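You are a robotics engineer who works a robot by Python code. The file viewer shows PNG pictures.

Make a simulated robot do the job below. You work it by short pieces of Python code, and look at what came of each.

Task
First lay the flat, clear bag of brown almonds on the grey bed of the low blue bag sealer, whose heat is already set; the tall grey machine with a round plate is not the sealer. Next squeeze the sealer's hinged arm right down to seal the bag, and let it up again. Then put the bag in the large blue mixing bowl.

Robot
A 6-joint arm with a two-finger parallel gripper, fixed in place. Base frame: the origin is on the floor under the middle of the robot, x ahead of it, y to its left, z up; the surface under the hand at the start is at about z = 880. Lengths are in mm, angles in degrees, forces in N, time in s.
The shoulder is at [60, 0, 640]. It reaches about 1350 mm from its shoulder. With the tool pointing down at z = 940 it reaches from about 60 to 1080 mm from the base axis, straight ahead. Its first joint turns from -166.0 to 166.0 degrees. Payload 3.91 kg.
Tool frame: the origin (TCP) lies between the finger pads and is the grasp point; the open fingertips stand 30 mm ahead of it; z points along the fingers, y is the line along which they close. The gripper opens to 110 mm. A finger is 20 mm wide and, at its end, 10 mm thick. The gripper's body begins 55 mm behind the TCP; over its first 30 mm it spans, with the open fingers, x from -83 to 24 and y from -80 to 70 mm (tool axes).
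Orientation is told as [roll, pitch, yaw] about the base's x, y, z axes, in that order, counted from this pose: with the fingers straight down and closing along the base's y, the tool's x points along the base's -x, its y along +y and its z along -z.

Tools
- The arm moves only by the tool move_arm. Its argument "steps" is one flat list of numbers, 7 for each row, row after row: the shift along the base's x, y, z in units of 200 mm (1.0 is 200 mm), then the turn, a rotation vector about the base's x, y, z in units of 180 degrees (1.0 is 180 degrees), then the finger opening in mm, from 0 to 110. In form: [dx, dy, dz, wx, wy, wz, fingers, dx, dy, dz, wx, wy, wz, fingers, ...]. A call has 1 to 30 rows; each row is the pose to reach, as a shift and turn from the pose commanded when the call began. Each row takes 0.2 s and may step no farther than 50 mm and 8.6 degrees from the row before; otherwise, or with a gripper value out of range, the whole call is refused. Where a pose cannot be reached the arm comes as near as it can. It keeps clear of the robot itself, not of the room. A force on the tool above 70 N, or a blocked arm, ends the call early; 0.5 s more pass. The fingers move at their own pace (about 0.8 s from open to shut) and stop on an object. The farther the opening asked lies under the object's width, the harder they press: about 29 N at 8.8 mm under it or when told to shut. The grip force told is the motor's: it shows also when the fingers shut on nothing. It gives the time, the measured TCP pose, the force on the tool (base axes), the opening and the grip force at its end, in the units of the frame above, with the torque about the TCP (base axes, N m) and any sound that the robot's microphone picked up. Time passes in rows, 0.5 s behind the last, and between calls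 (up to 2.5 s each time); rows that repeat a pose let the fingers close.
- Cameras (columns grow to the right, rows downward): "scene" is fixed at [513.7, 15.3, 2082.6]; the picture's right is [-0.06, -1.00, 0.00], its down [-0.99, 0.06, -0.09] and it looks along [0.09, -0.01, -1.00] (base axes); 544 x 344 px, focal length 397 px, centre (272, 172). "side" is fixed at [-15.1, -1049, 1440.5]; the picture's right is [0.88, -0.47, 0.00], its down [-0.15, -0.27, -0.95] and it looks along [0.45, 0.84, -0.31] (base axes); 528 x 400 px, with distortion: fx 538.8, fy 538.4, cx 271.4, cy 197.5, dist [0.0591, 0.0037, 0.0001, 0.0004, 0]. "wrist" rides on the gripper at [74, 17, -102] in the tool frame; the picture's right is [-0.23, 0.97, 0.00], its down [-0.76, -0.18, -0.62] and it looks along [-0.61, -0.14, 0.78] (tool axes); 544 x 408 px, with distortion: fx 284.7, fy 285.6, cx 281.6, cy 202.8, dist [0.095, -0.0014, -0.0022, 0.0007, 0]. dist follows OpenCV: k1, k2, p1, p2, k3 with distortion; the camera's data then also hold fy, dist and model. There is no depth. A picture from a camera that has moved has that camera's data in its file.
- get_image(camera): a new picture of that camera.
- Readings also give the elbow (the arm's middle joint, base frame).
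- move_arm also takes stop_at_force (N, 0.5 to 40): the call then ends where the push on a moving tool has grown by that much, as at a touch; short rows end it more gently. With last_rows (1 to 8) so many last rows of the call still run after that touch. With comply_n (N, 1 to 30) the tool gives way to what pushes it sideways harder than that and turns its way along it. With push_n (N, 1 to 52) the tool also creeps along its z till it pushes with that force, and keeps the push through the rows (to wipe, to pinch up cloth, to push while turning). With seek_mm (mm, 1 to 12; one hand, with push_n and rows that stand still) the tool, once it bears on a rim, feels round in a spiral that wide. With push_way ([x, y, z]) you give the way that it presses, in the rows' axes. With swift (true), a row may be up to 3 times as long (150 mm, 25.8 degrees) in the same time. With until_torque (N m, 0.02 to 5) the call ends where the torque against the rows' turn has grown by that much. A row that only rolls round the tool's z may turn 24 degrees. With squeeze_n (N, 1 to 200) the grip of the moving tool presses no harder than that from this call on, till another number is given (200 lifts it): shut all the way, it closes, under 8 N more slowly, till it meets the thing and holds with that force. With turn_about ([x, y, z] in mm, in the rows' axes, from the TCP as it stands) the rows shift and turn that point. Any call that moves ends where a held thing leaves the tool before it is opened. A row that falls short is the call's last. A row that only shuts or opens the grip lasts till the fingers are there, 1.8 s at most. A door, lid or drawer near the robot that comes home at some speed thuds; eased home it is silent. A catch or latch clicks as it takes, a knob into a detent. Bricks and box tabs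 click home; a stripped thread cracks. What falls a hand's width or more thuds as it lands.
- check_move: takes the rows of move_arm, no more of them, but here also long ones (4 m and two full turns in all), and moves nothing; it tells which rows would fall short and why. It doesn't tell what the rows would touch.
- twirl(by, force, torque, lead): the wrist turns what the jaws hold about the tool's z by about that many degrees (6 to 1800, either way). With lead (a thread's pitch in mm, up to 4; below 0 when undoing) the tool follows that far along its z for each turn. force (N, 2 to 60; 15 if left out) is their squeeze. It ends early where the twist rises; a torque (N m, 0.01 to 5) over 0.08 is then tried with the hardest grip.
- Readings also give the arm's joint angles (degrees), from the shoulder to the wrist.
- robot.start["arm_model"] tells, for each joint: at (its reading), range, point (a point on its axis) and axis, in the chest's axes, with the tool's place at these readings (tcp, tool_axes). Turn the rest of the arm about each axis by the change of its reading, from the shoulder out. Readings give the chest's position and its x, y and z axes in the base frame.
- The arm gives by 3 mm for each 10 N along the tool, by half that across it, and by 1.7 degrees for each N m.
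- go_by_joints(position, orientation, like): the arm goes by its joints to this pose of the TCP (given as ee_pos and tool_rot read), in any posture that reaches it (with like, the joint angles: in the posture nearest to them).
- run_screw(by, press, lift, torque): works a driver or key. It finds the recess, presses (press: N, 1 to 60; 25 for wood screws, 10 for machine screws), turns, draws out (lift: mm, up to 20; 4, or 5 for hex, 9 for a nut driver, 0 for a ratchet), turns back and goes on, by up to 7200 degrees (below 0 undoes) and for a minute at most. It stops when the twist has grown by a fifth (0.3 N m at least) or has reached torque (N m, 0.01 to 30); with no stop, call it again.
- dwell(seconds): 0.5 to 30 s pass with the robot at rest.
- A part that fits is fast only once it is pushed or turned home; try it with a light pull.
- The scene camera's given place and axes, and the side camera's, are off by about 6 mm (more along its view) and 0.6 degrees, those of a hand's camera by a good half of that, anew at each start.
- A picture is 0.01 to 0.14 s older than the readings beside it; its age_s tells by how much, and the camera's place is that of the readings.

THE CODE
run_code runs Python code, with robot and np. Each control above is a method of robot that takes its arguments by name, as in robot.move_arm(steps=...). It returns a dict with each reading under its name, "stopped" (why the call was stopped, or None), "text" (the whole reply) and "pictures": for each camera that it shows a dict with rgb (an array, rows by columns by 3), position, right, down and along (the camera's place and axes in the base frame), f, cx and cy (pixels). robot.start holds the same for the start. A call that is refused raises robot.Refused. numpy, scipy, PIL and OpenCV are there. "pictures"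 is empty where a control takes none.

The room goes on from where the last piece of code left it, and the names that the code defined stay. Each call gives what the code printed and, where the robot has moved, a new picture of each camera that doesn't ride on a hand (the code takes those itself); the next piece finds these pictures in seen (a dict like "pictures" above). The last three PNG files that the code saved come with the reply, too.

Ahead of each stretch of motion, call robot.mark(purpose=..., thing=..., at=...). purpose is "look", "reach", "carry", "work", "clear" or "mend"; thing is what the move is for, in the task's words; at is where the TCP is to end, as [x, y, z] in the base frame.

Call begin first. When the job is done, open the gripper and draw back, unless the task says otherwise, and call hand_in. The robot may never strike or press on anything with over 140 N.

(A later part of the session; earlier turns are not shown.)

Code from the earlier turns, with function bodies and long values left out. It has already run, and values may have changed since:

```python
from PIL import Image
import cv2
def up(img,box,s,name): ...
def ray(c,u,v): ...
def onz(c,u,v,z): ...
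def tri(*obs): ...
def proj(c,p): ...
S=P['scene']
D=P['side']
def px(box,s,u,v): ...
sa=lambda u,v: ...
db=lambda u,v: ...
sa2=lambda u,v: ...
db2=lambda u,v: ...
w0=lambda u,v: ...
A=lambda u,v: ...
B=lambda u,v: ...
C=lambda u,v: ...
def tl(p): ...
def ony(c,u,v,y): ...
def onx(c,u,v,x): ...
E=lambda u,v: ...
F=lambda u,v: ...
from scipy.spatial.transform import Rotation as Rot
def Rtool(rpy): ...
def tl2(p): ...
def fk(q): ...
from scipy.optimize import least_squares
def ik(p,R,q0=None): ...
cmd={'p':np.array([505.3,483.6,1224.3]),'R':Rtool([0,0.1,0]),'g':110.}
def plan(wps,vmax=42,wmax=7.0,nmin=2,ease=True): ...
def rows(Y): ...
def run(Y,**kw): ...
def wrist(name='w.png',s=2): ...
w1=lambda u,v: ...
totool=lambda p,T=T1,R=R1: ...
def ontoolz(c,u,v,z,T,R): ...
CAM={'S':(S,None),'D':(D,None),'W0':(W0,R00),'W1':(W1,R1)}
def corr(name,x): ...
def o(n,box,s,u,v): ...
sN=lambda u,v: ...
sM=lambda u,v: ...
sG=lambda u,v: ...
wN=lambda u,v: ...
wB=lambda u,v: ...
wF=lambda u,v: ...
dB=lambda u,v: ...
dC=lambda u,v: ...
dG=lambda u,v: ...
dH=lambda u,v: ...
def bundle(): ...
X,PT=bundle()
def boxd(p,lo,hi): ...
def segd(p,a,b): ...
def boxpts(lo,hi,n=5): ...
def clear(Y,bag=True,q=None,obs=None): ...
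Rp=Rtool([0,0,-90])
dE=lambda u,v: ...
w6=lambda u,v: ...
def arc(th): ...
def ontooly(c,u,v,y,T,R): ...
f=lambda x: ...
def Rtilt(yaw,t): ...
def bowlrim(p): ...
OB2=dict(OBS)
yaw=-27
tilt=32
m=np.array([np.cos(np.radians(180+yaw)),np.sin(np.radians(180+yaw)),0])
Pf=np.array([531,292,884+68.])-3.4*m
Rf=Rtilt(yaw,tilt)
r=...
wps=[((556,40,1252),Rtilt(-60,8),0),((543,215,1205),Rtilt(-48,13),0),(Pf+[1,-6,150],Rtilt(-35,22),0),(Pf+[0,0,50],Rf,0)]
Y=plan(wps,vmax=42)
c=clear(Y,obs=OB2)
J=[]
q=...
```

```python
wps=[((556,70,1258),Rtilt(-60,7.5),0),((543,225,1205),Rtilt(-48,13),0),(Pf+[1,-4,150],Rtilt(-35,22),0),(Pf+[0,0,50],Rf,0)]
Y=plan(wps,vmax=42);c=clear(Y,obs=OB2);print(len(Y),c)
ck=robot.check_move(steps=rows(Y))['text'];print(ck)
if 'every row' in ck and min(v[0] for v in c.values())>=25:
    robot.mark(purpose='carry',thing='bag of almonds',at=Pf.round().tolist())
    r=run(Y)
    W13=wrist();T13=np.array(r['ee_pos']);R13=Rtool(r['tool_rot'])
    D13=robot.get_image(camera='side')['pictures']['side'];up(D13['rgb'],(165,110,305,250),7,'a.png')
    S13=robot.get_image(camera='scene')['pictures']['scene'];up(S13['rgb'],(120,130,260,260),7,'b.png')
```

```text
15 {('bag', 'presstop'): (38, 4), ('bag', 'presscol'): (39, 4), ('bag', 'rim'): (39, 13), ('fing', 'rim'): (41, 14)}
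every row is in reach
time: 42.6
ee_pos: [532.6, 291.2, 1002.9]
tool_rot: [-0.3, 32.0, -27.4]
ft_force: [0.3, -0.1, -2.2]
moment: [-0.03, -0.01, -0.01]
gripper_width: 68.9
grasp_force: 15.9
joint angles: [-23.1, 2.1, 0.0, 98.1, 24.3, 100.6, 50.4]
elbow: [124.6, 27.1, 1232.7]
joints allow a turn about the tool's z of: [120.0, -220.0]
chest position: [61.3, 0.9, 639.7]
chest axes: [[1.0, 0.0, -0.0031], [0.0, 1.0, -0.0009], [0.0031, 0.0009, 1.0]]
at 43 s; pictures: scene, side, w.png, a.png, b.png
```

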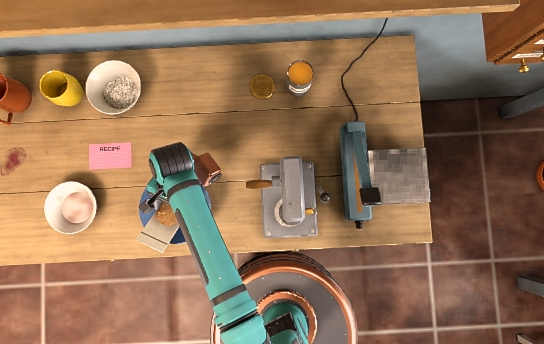

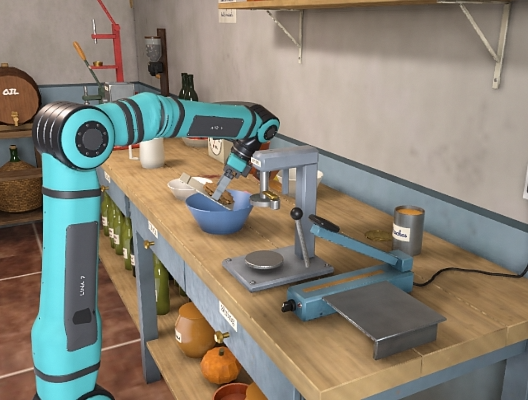

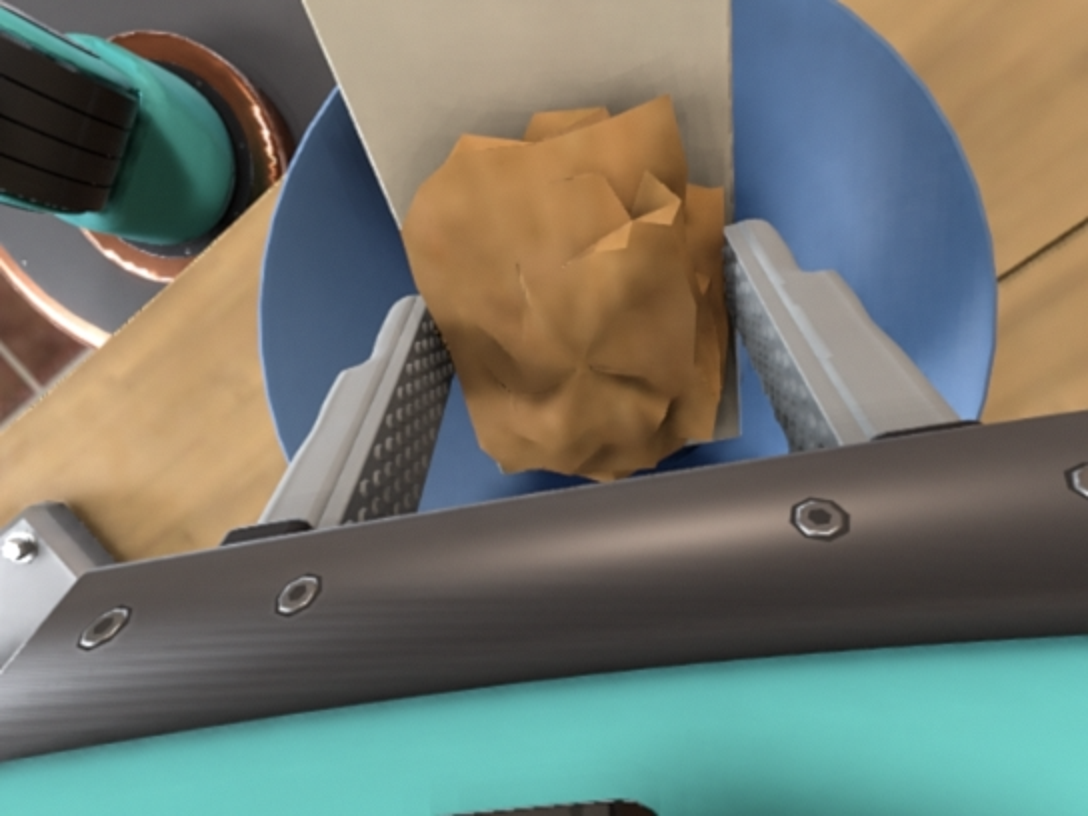

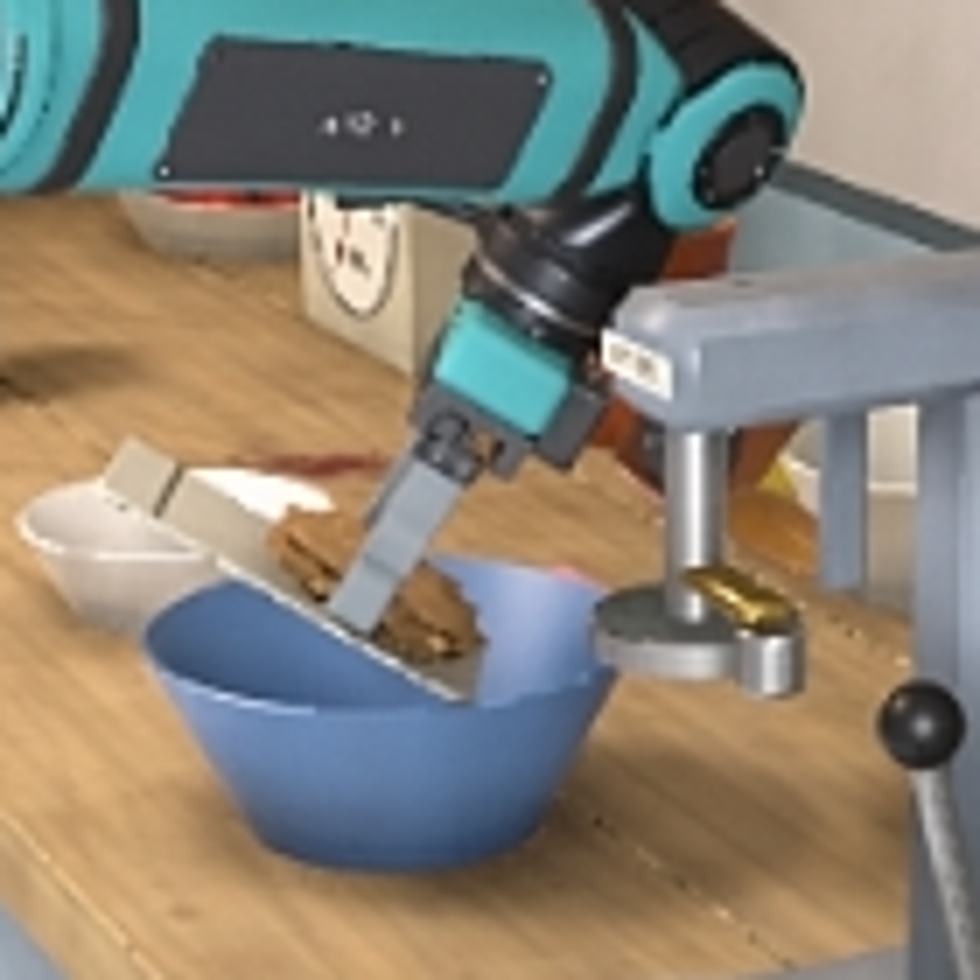

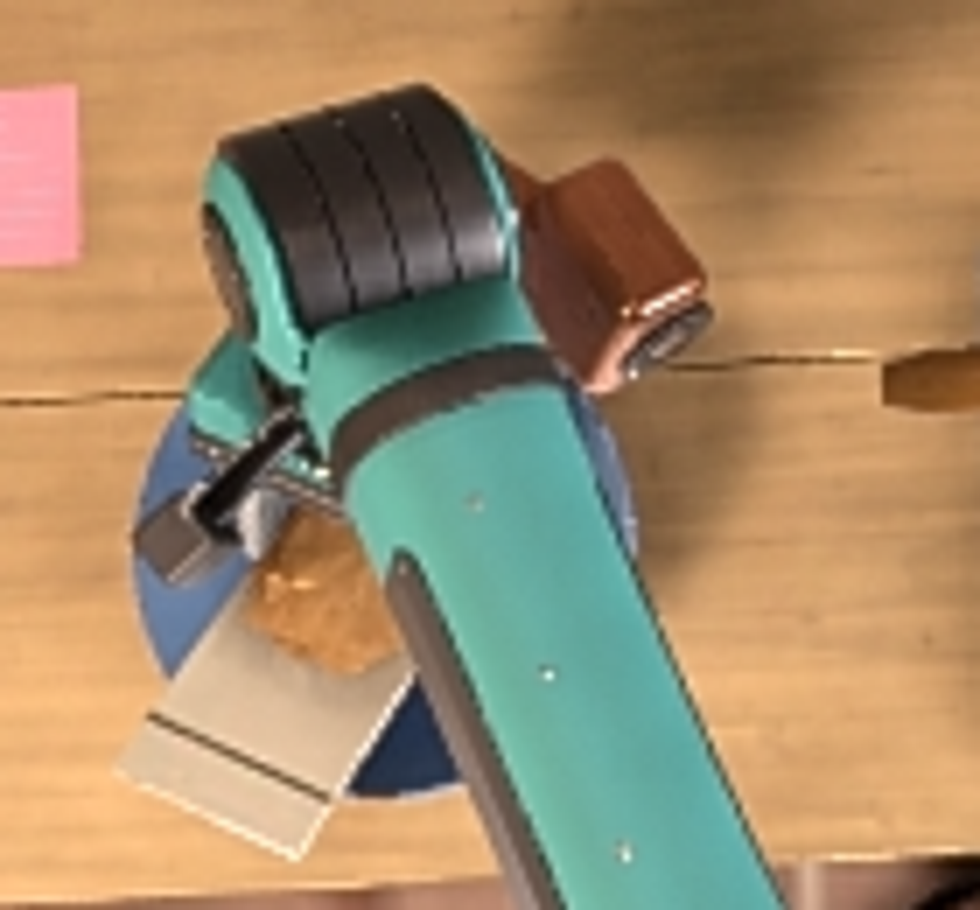

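```python
CAM['W13']=(W13,R13);Wc=corr('W13',X)
pts=[(Wc,)+px((0,0),2,*a) for a in [(335,88),(283,180),(258,310),(287,462),(838,0),(950,125),(997,280),(981,415)]]
s=least_squares(lambda x:[np.linalg.norm(onz(*a,961)[:2]-x[:2])-x[2] for a in pts],[531,292,100]);print(s.x.round(1),s.fun.round(1))
cen=(s.x[:2]+np.array([531,292]))/2
assert np.linalg.norm(s.x[:2]-[531,292])<8
tgt=np.r_[cen-3.4*m[:2],952.]+(cmd['p']-T13);print(tgt)
Y=plan([(tgt+[0,0,10],Rf,0)],vmax=16)
r=run(Y)
Y=plan([(tgt+[0,0,-5],Rf,0)],vmax=2.5,ease=False)
r=run(Y,stop_at_force=3)
W14=wrist();T14=np.array(r['ee_pos'])
D14=robot.get_image(camera='side')['pictures']['side'];up(D14['rgb'],(165,110,305,250),7,'a.png')
S14=robot.get_image(camera='scene')['pictures']['scene'];up(S14['rgb'],(120,130,260,260),7,'b.png')
```

```text
[529.7 291.   98.4] [-0.1  0.1 -0.  -0.   0.1 -0.1  0.1 -0. ]
[534.81697016 289.20969502 951.1       ]
time: 44.0
ee_pos: [531.6, 290.7, 963.0]
tool_rot: [-0.3, 32.0, -27.4]
ft_force: [0.4, -0.7, -1.1]
moment: [-0.01, -0.05, -0.04]
gripper_width: 68.9
grasp_force: 16.1
joint angles: [-23.0, 2.6, 0.0, 101.8, 24.0, 96.8, 48.6]
elbow: [127.9, 26.4, 1226.6]
joints allow a turn about the tool's z of: [120.0, -220.0]
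chest position: [61.3, 0.9, 639.7]
chest axes: [[1.0, 0.0, -0.0031], [0.0, 1.0, -0.001], [0.0031, 0.001, 1.0]]
time: 45.9
ee_pos: [533.6, 289.5, 949.9]
tool_rot: [-0.3, 32.0, -27.4]
ft_force: [-1.0, -0.3, -0.6]
moment: [0.03, -0.02, -0.01]
gripper_width: 68.9
grasp_force: 16.2
joint angles: [-22.9, 2.8, 0.0, 102.9, 24.0, 95.6, 48.0]
elbow: [131.4, 29.3, 1227.6]
joints allow a turn about the tool's z of: [120.0, -220.0]
chest position: [61.3, 0.9, 639.7]
chest axes: [[1.0, 0.0, -0.0031], [0.0, 1.0, -0.0009], [0.0031, 0.0009, 1.0]]
stopped in row 6: the force on the tool changed by as much as was asked; the commanded pose now lies on the row's line, as far along as the tool got
at 46 s; pictures: scene, side, w.png, a.png, b.png
```

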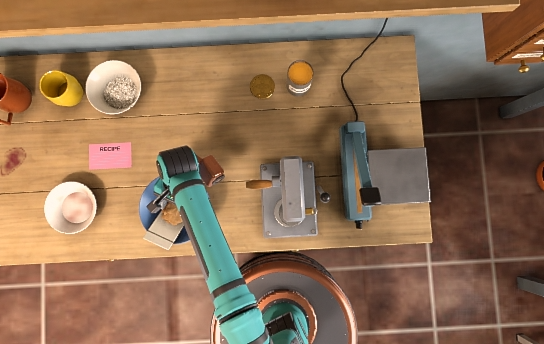

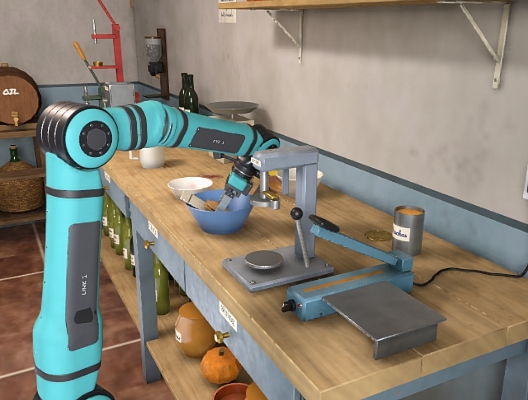

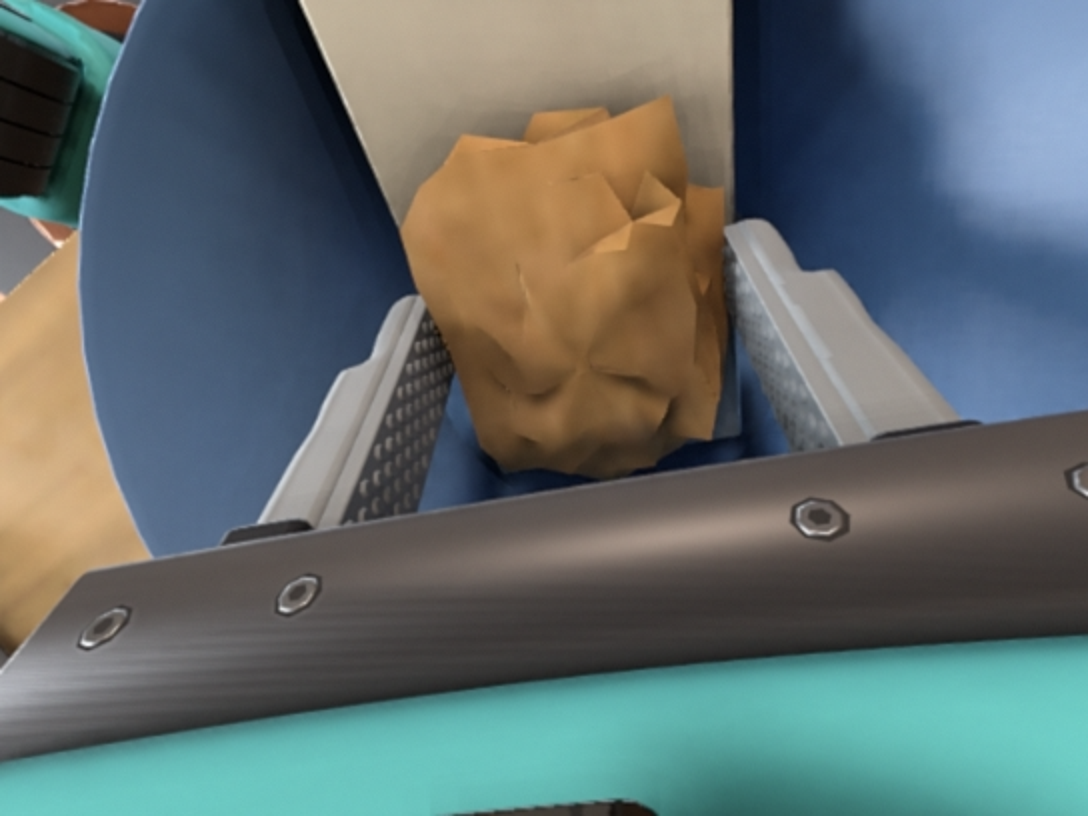

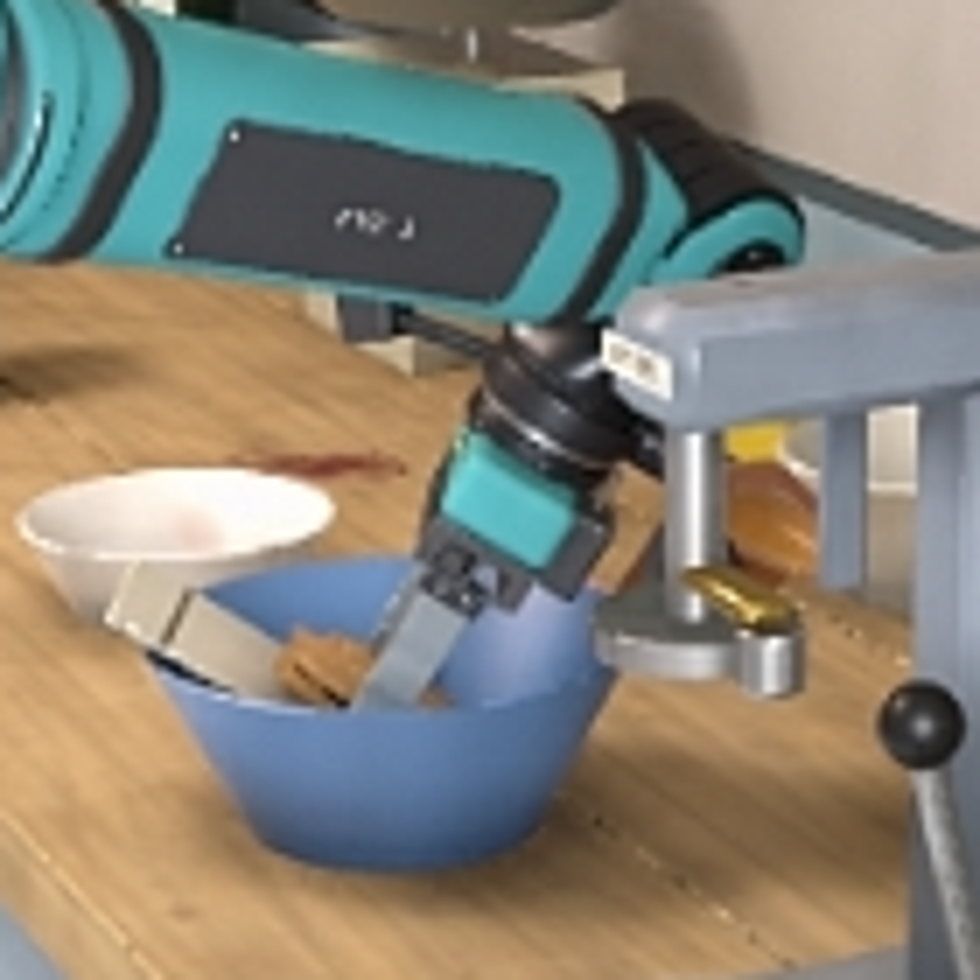

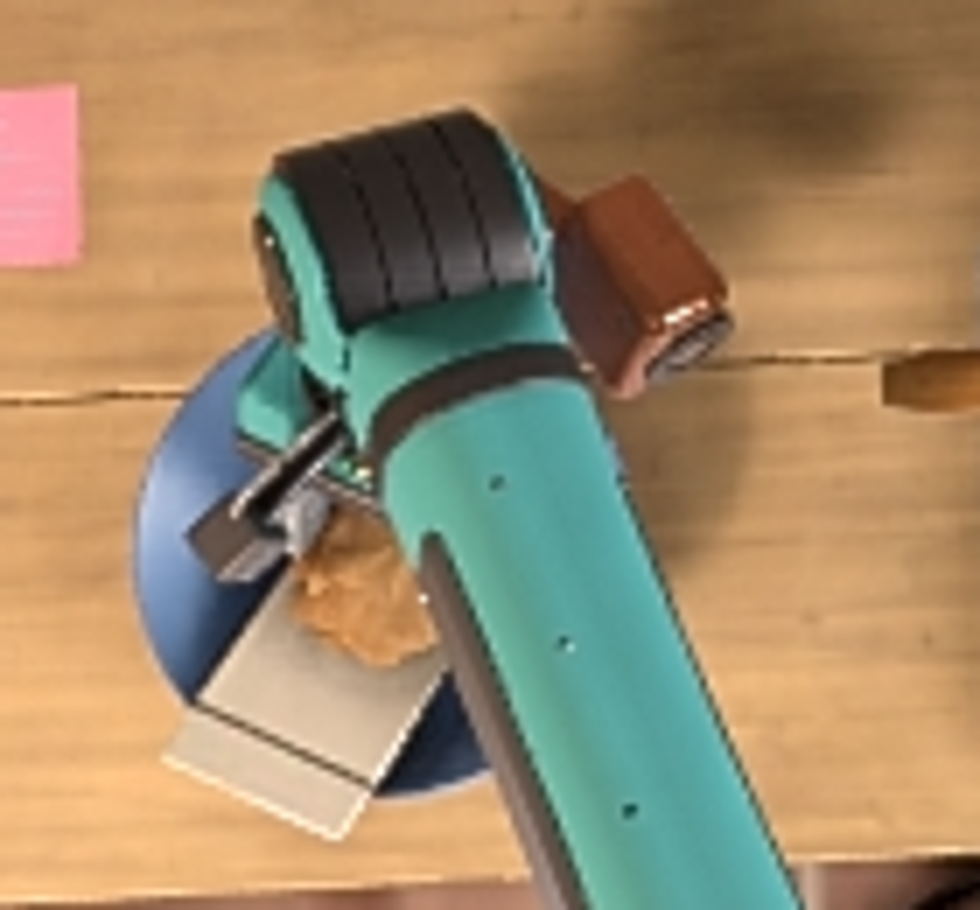

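```python
cmd['p']=np.r_[tgt[:2],949.0];cmd['R']=Rf.copy()
p0=cmd['p'].copy();zax=Rf[:,2]
Yo=np.array([np.r_[p0,0,0,0,102]]*3);cmd['g']=102
Y2=plan([(p0-45*zax,Rf,104),(p0-75*zax+[0,5,35],Rtilt(-27,25),110),((580,290,1115),Rtilt(-27,14),110)],vmax=32)
Y=np.vstack([Yo,Y2]);c=clear(Y,bag=False,obs=OB2);print(c)
ck=robot.check_move(steps=rows(Y))['text'];print(ck)
if 'every row' in ck and min(v[0] for k,v in c.items() if k[1]!='rim')>=25:
    robot.mark(purpose='clear',thing='bag of almonds',at=[580,290,1115])
    r=run(Y)
    W15=wrist()
    D15=robot.get_image(camera='side')['pictures']['side'];up(D15['rgb'],(165,110,305,250),7,'a.png')
    S15=robot.get_image(camera='scene')['pictures']['scene'];up(S15['rgb'],(120,130,260,260),7,'b.png')
```

```text
{('body', 'rim'): (8, 2), ('house', 'rim'): (12, 0), ('fing', 'rim'): (32, 4)}
every row is in reach
Traceback (most recent call last):
  File "code36", line 8, in <module>
    if 'every row' in ck and min(v[0] for k,v in c.items() if k[1]!='rim')>=25:
                             ~~~^^^^^^^^^^^^^^^^^^^^^^^^^^^^^^^^^^^^^^^^^^
ValueError: min() iterable argument is empty
at 46 s; pictures: scene, side
```

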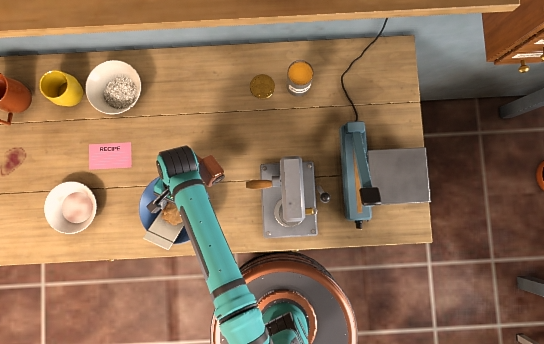

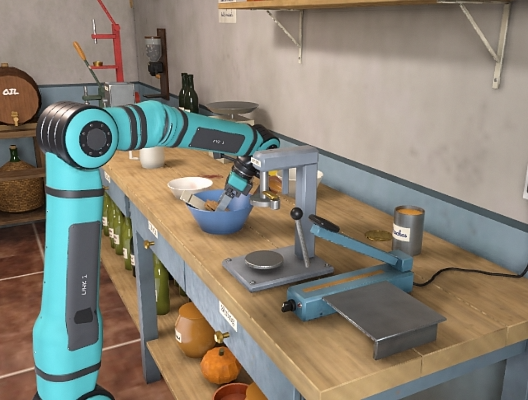

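```python
robot.mark(purpose='clear',thing='bag of almonds',at=[580,290,1115])
r=run(Y)
W15=wrist()
D15=robot.get_image(camera='side')['pictures']['side'];up(D15['rgb'],(165,110,305,250),7,'a.png')
S15=robot.get_image(camera='scene')['pictures']['scene'];up(S15['rgb'],(120,130,260,260),7,'b.png')
```

```text
time: 49.1
ee_pos: [576.5, 289.4, 1114.2]
tool_rot: [-0.2, 14.0, -27.2]
ft_force: [0.1, -0.4, -0.3]
moment: [0.02, -0.03, -0.04]
gripper_width: 109.2
grasp_force: 0.1
joint angles: [-25.6, 2.9, 0.0, 82.7, 11.4, 102.7, 54.4]
elbow: [131.2, 33.5, 1231.5]
joints allow a turn about the tool's z of: [100.0, -210.0]
chest position: [61.2, 0.9, 639.7]
chest axes: [[1.0, 0.0, -0.0029], [0.0, 1.0, -0.001], [0.0029, 0.001, 1.0]]
at 49 s; pictures: scene, side, w.png, a.png, b.png
```

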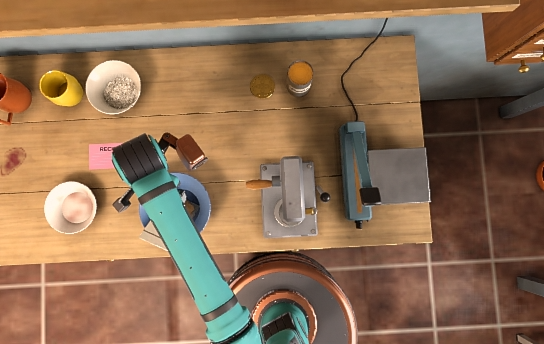

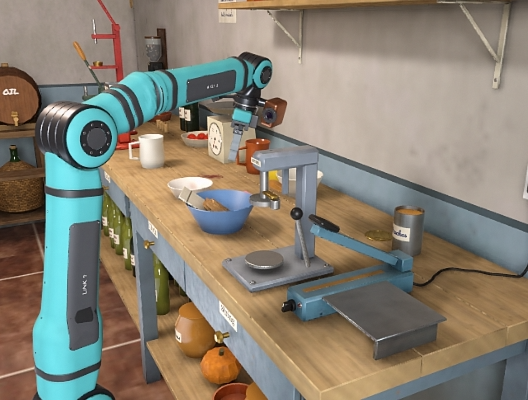

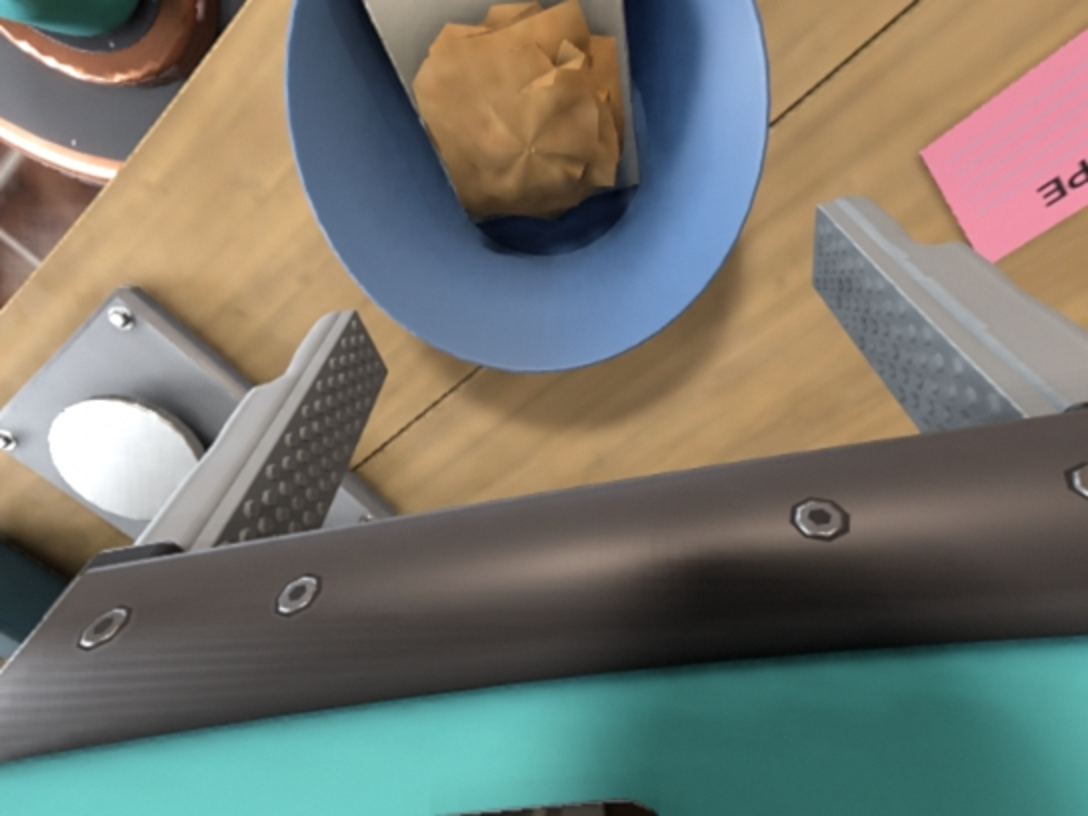

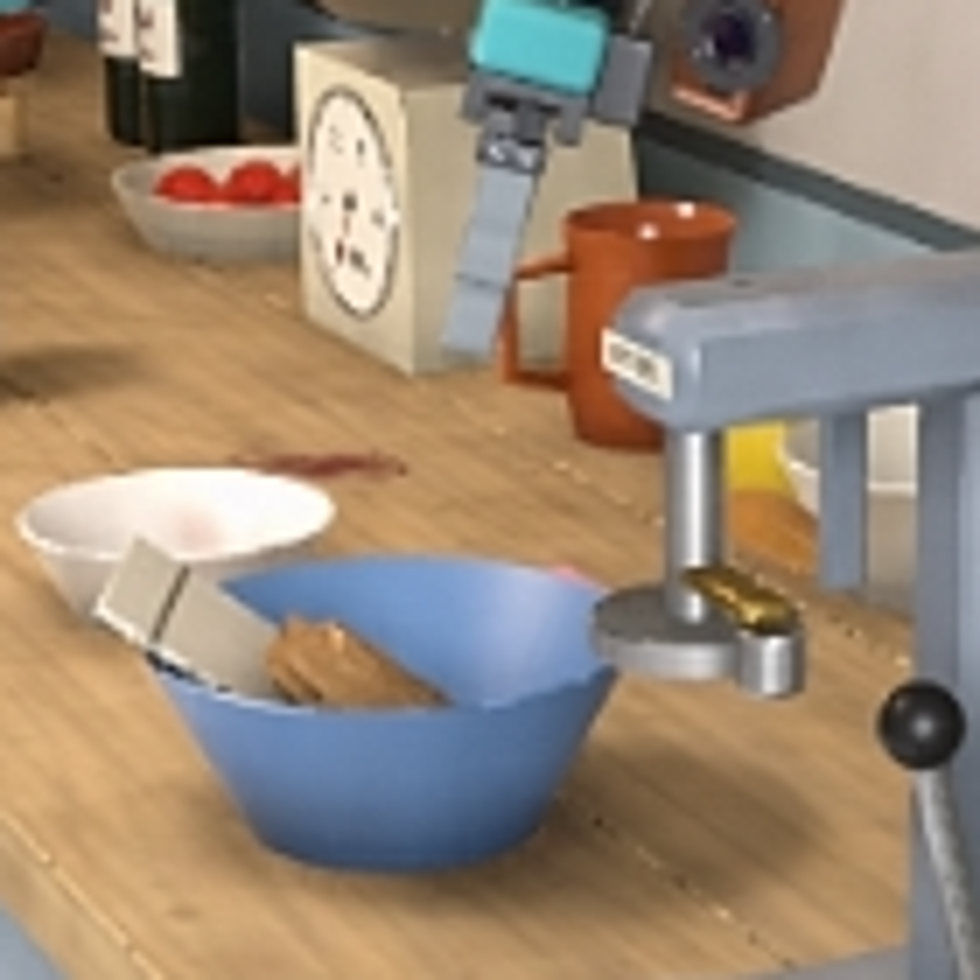

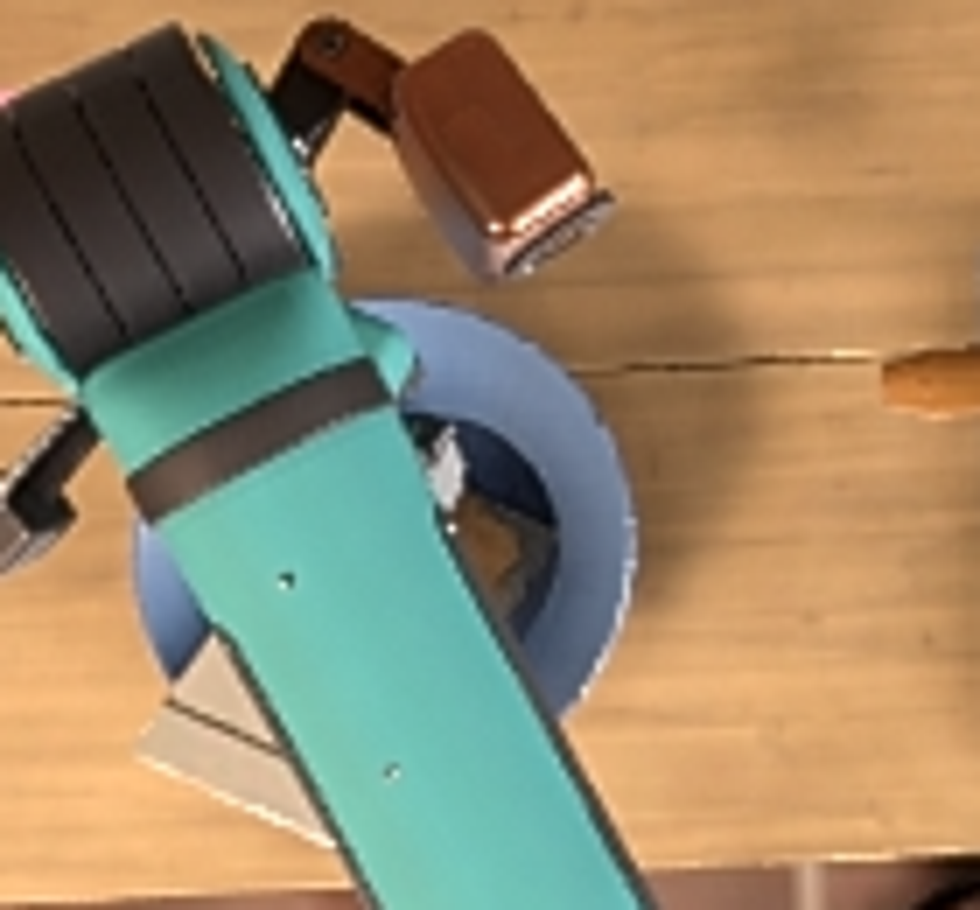

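```python
D16=robot.get_image(camera='side')['pictures']['side'];S16=robot.get_image(camera='scene')['pictures']['scene']
def df(a,b): return np.clip(np.abs(cv2.GaussianBlur(a,(3,3),0).astype(int)-cv2.GaussianBlur(b,(3,3),0).astype(int))*3,0,255).astype(np.uint8)
Image.fromarray(df(S['rgb'],S16['rgb'])).resize((1088,688)).save('a.png')
Image.fromarray(df(D['rgb'],D16['rgb'])).resize((1056,800)).save('b.png')
print('bag change',np.abs(D15['rgb'][183:215,175:235].astype(int)-D16['rgb'][183:215,175:235]).mean())
```

```text
bag change 0.7845486111111111
at 49 s; pictures: a.png, b.png
```

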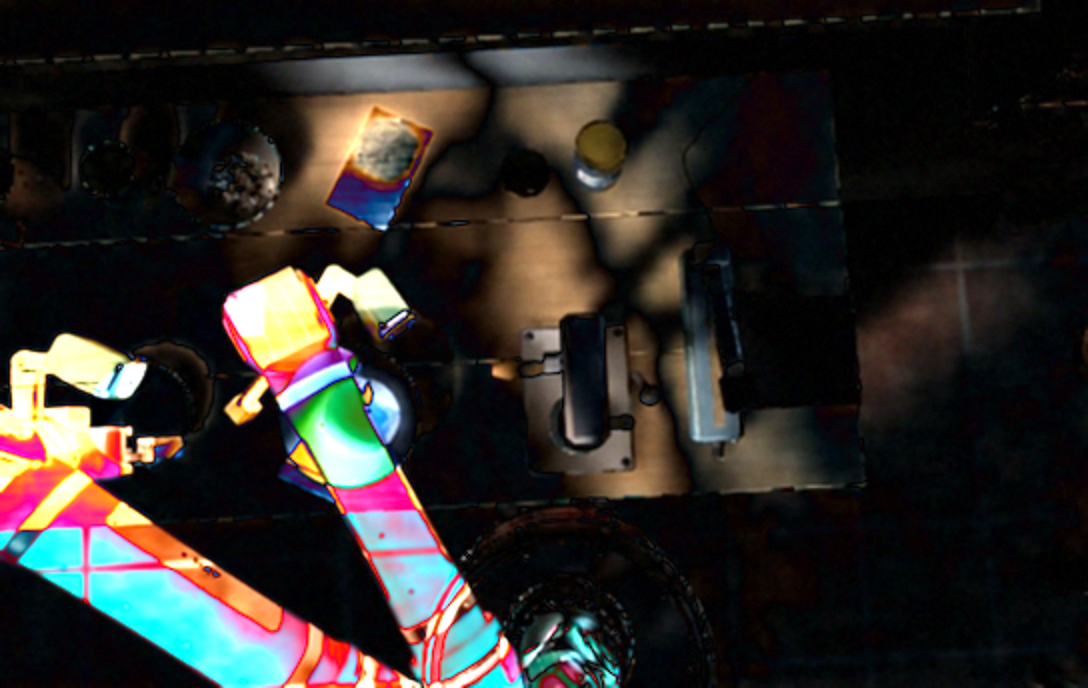

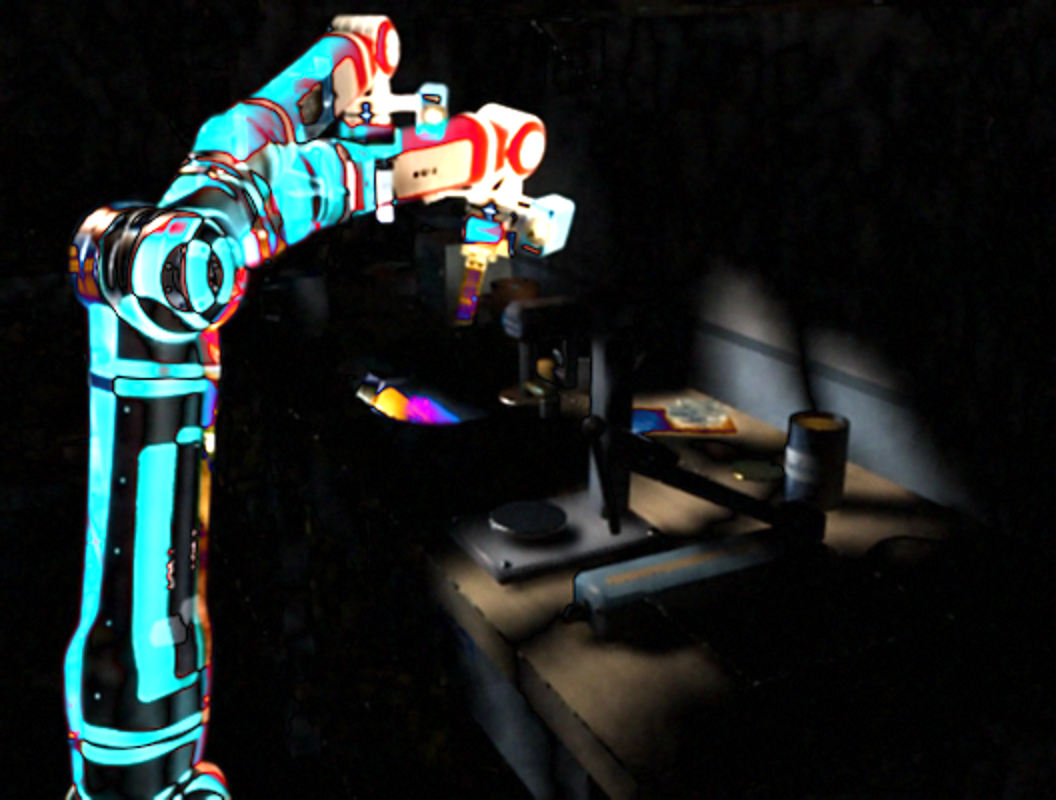

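Request:
hand_in()

```text
Handed in.
```

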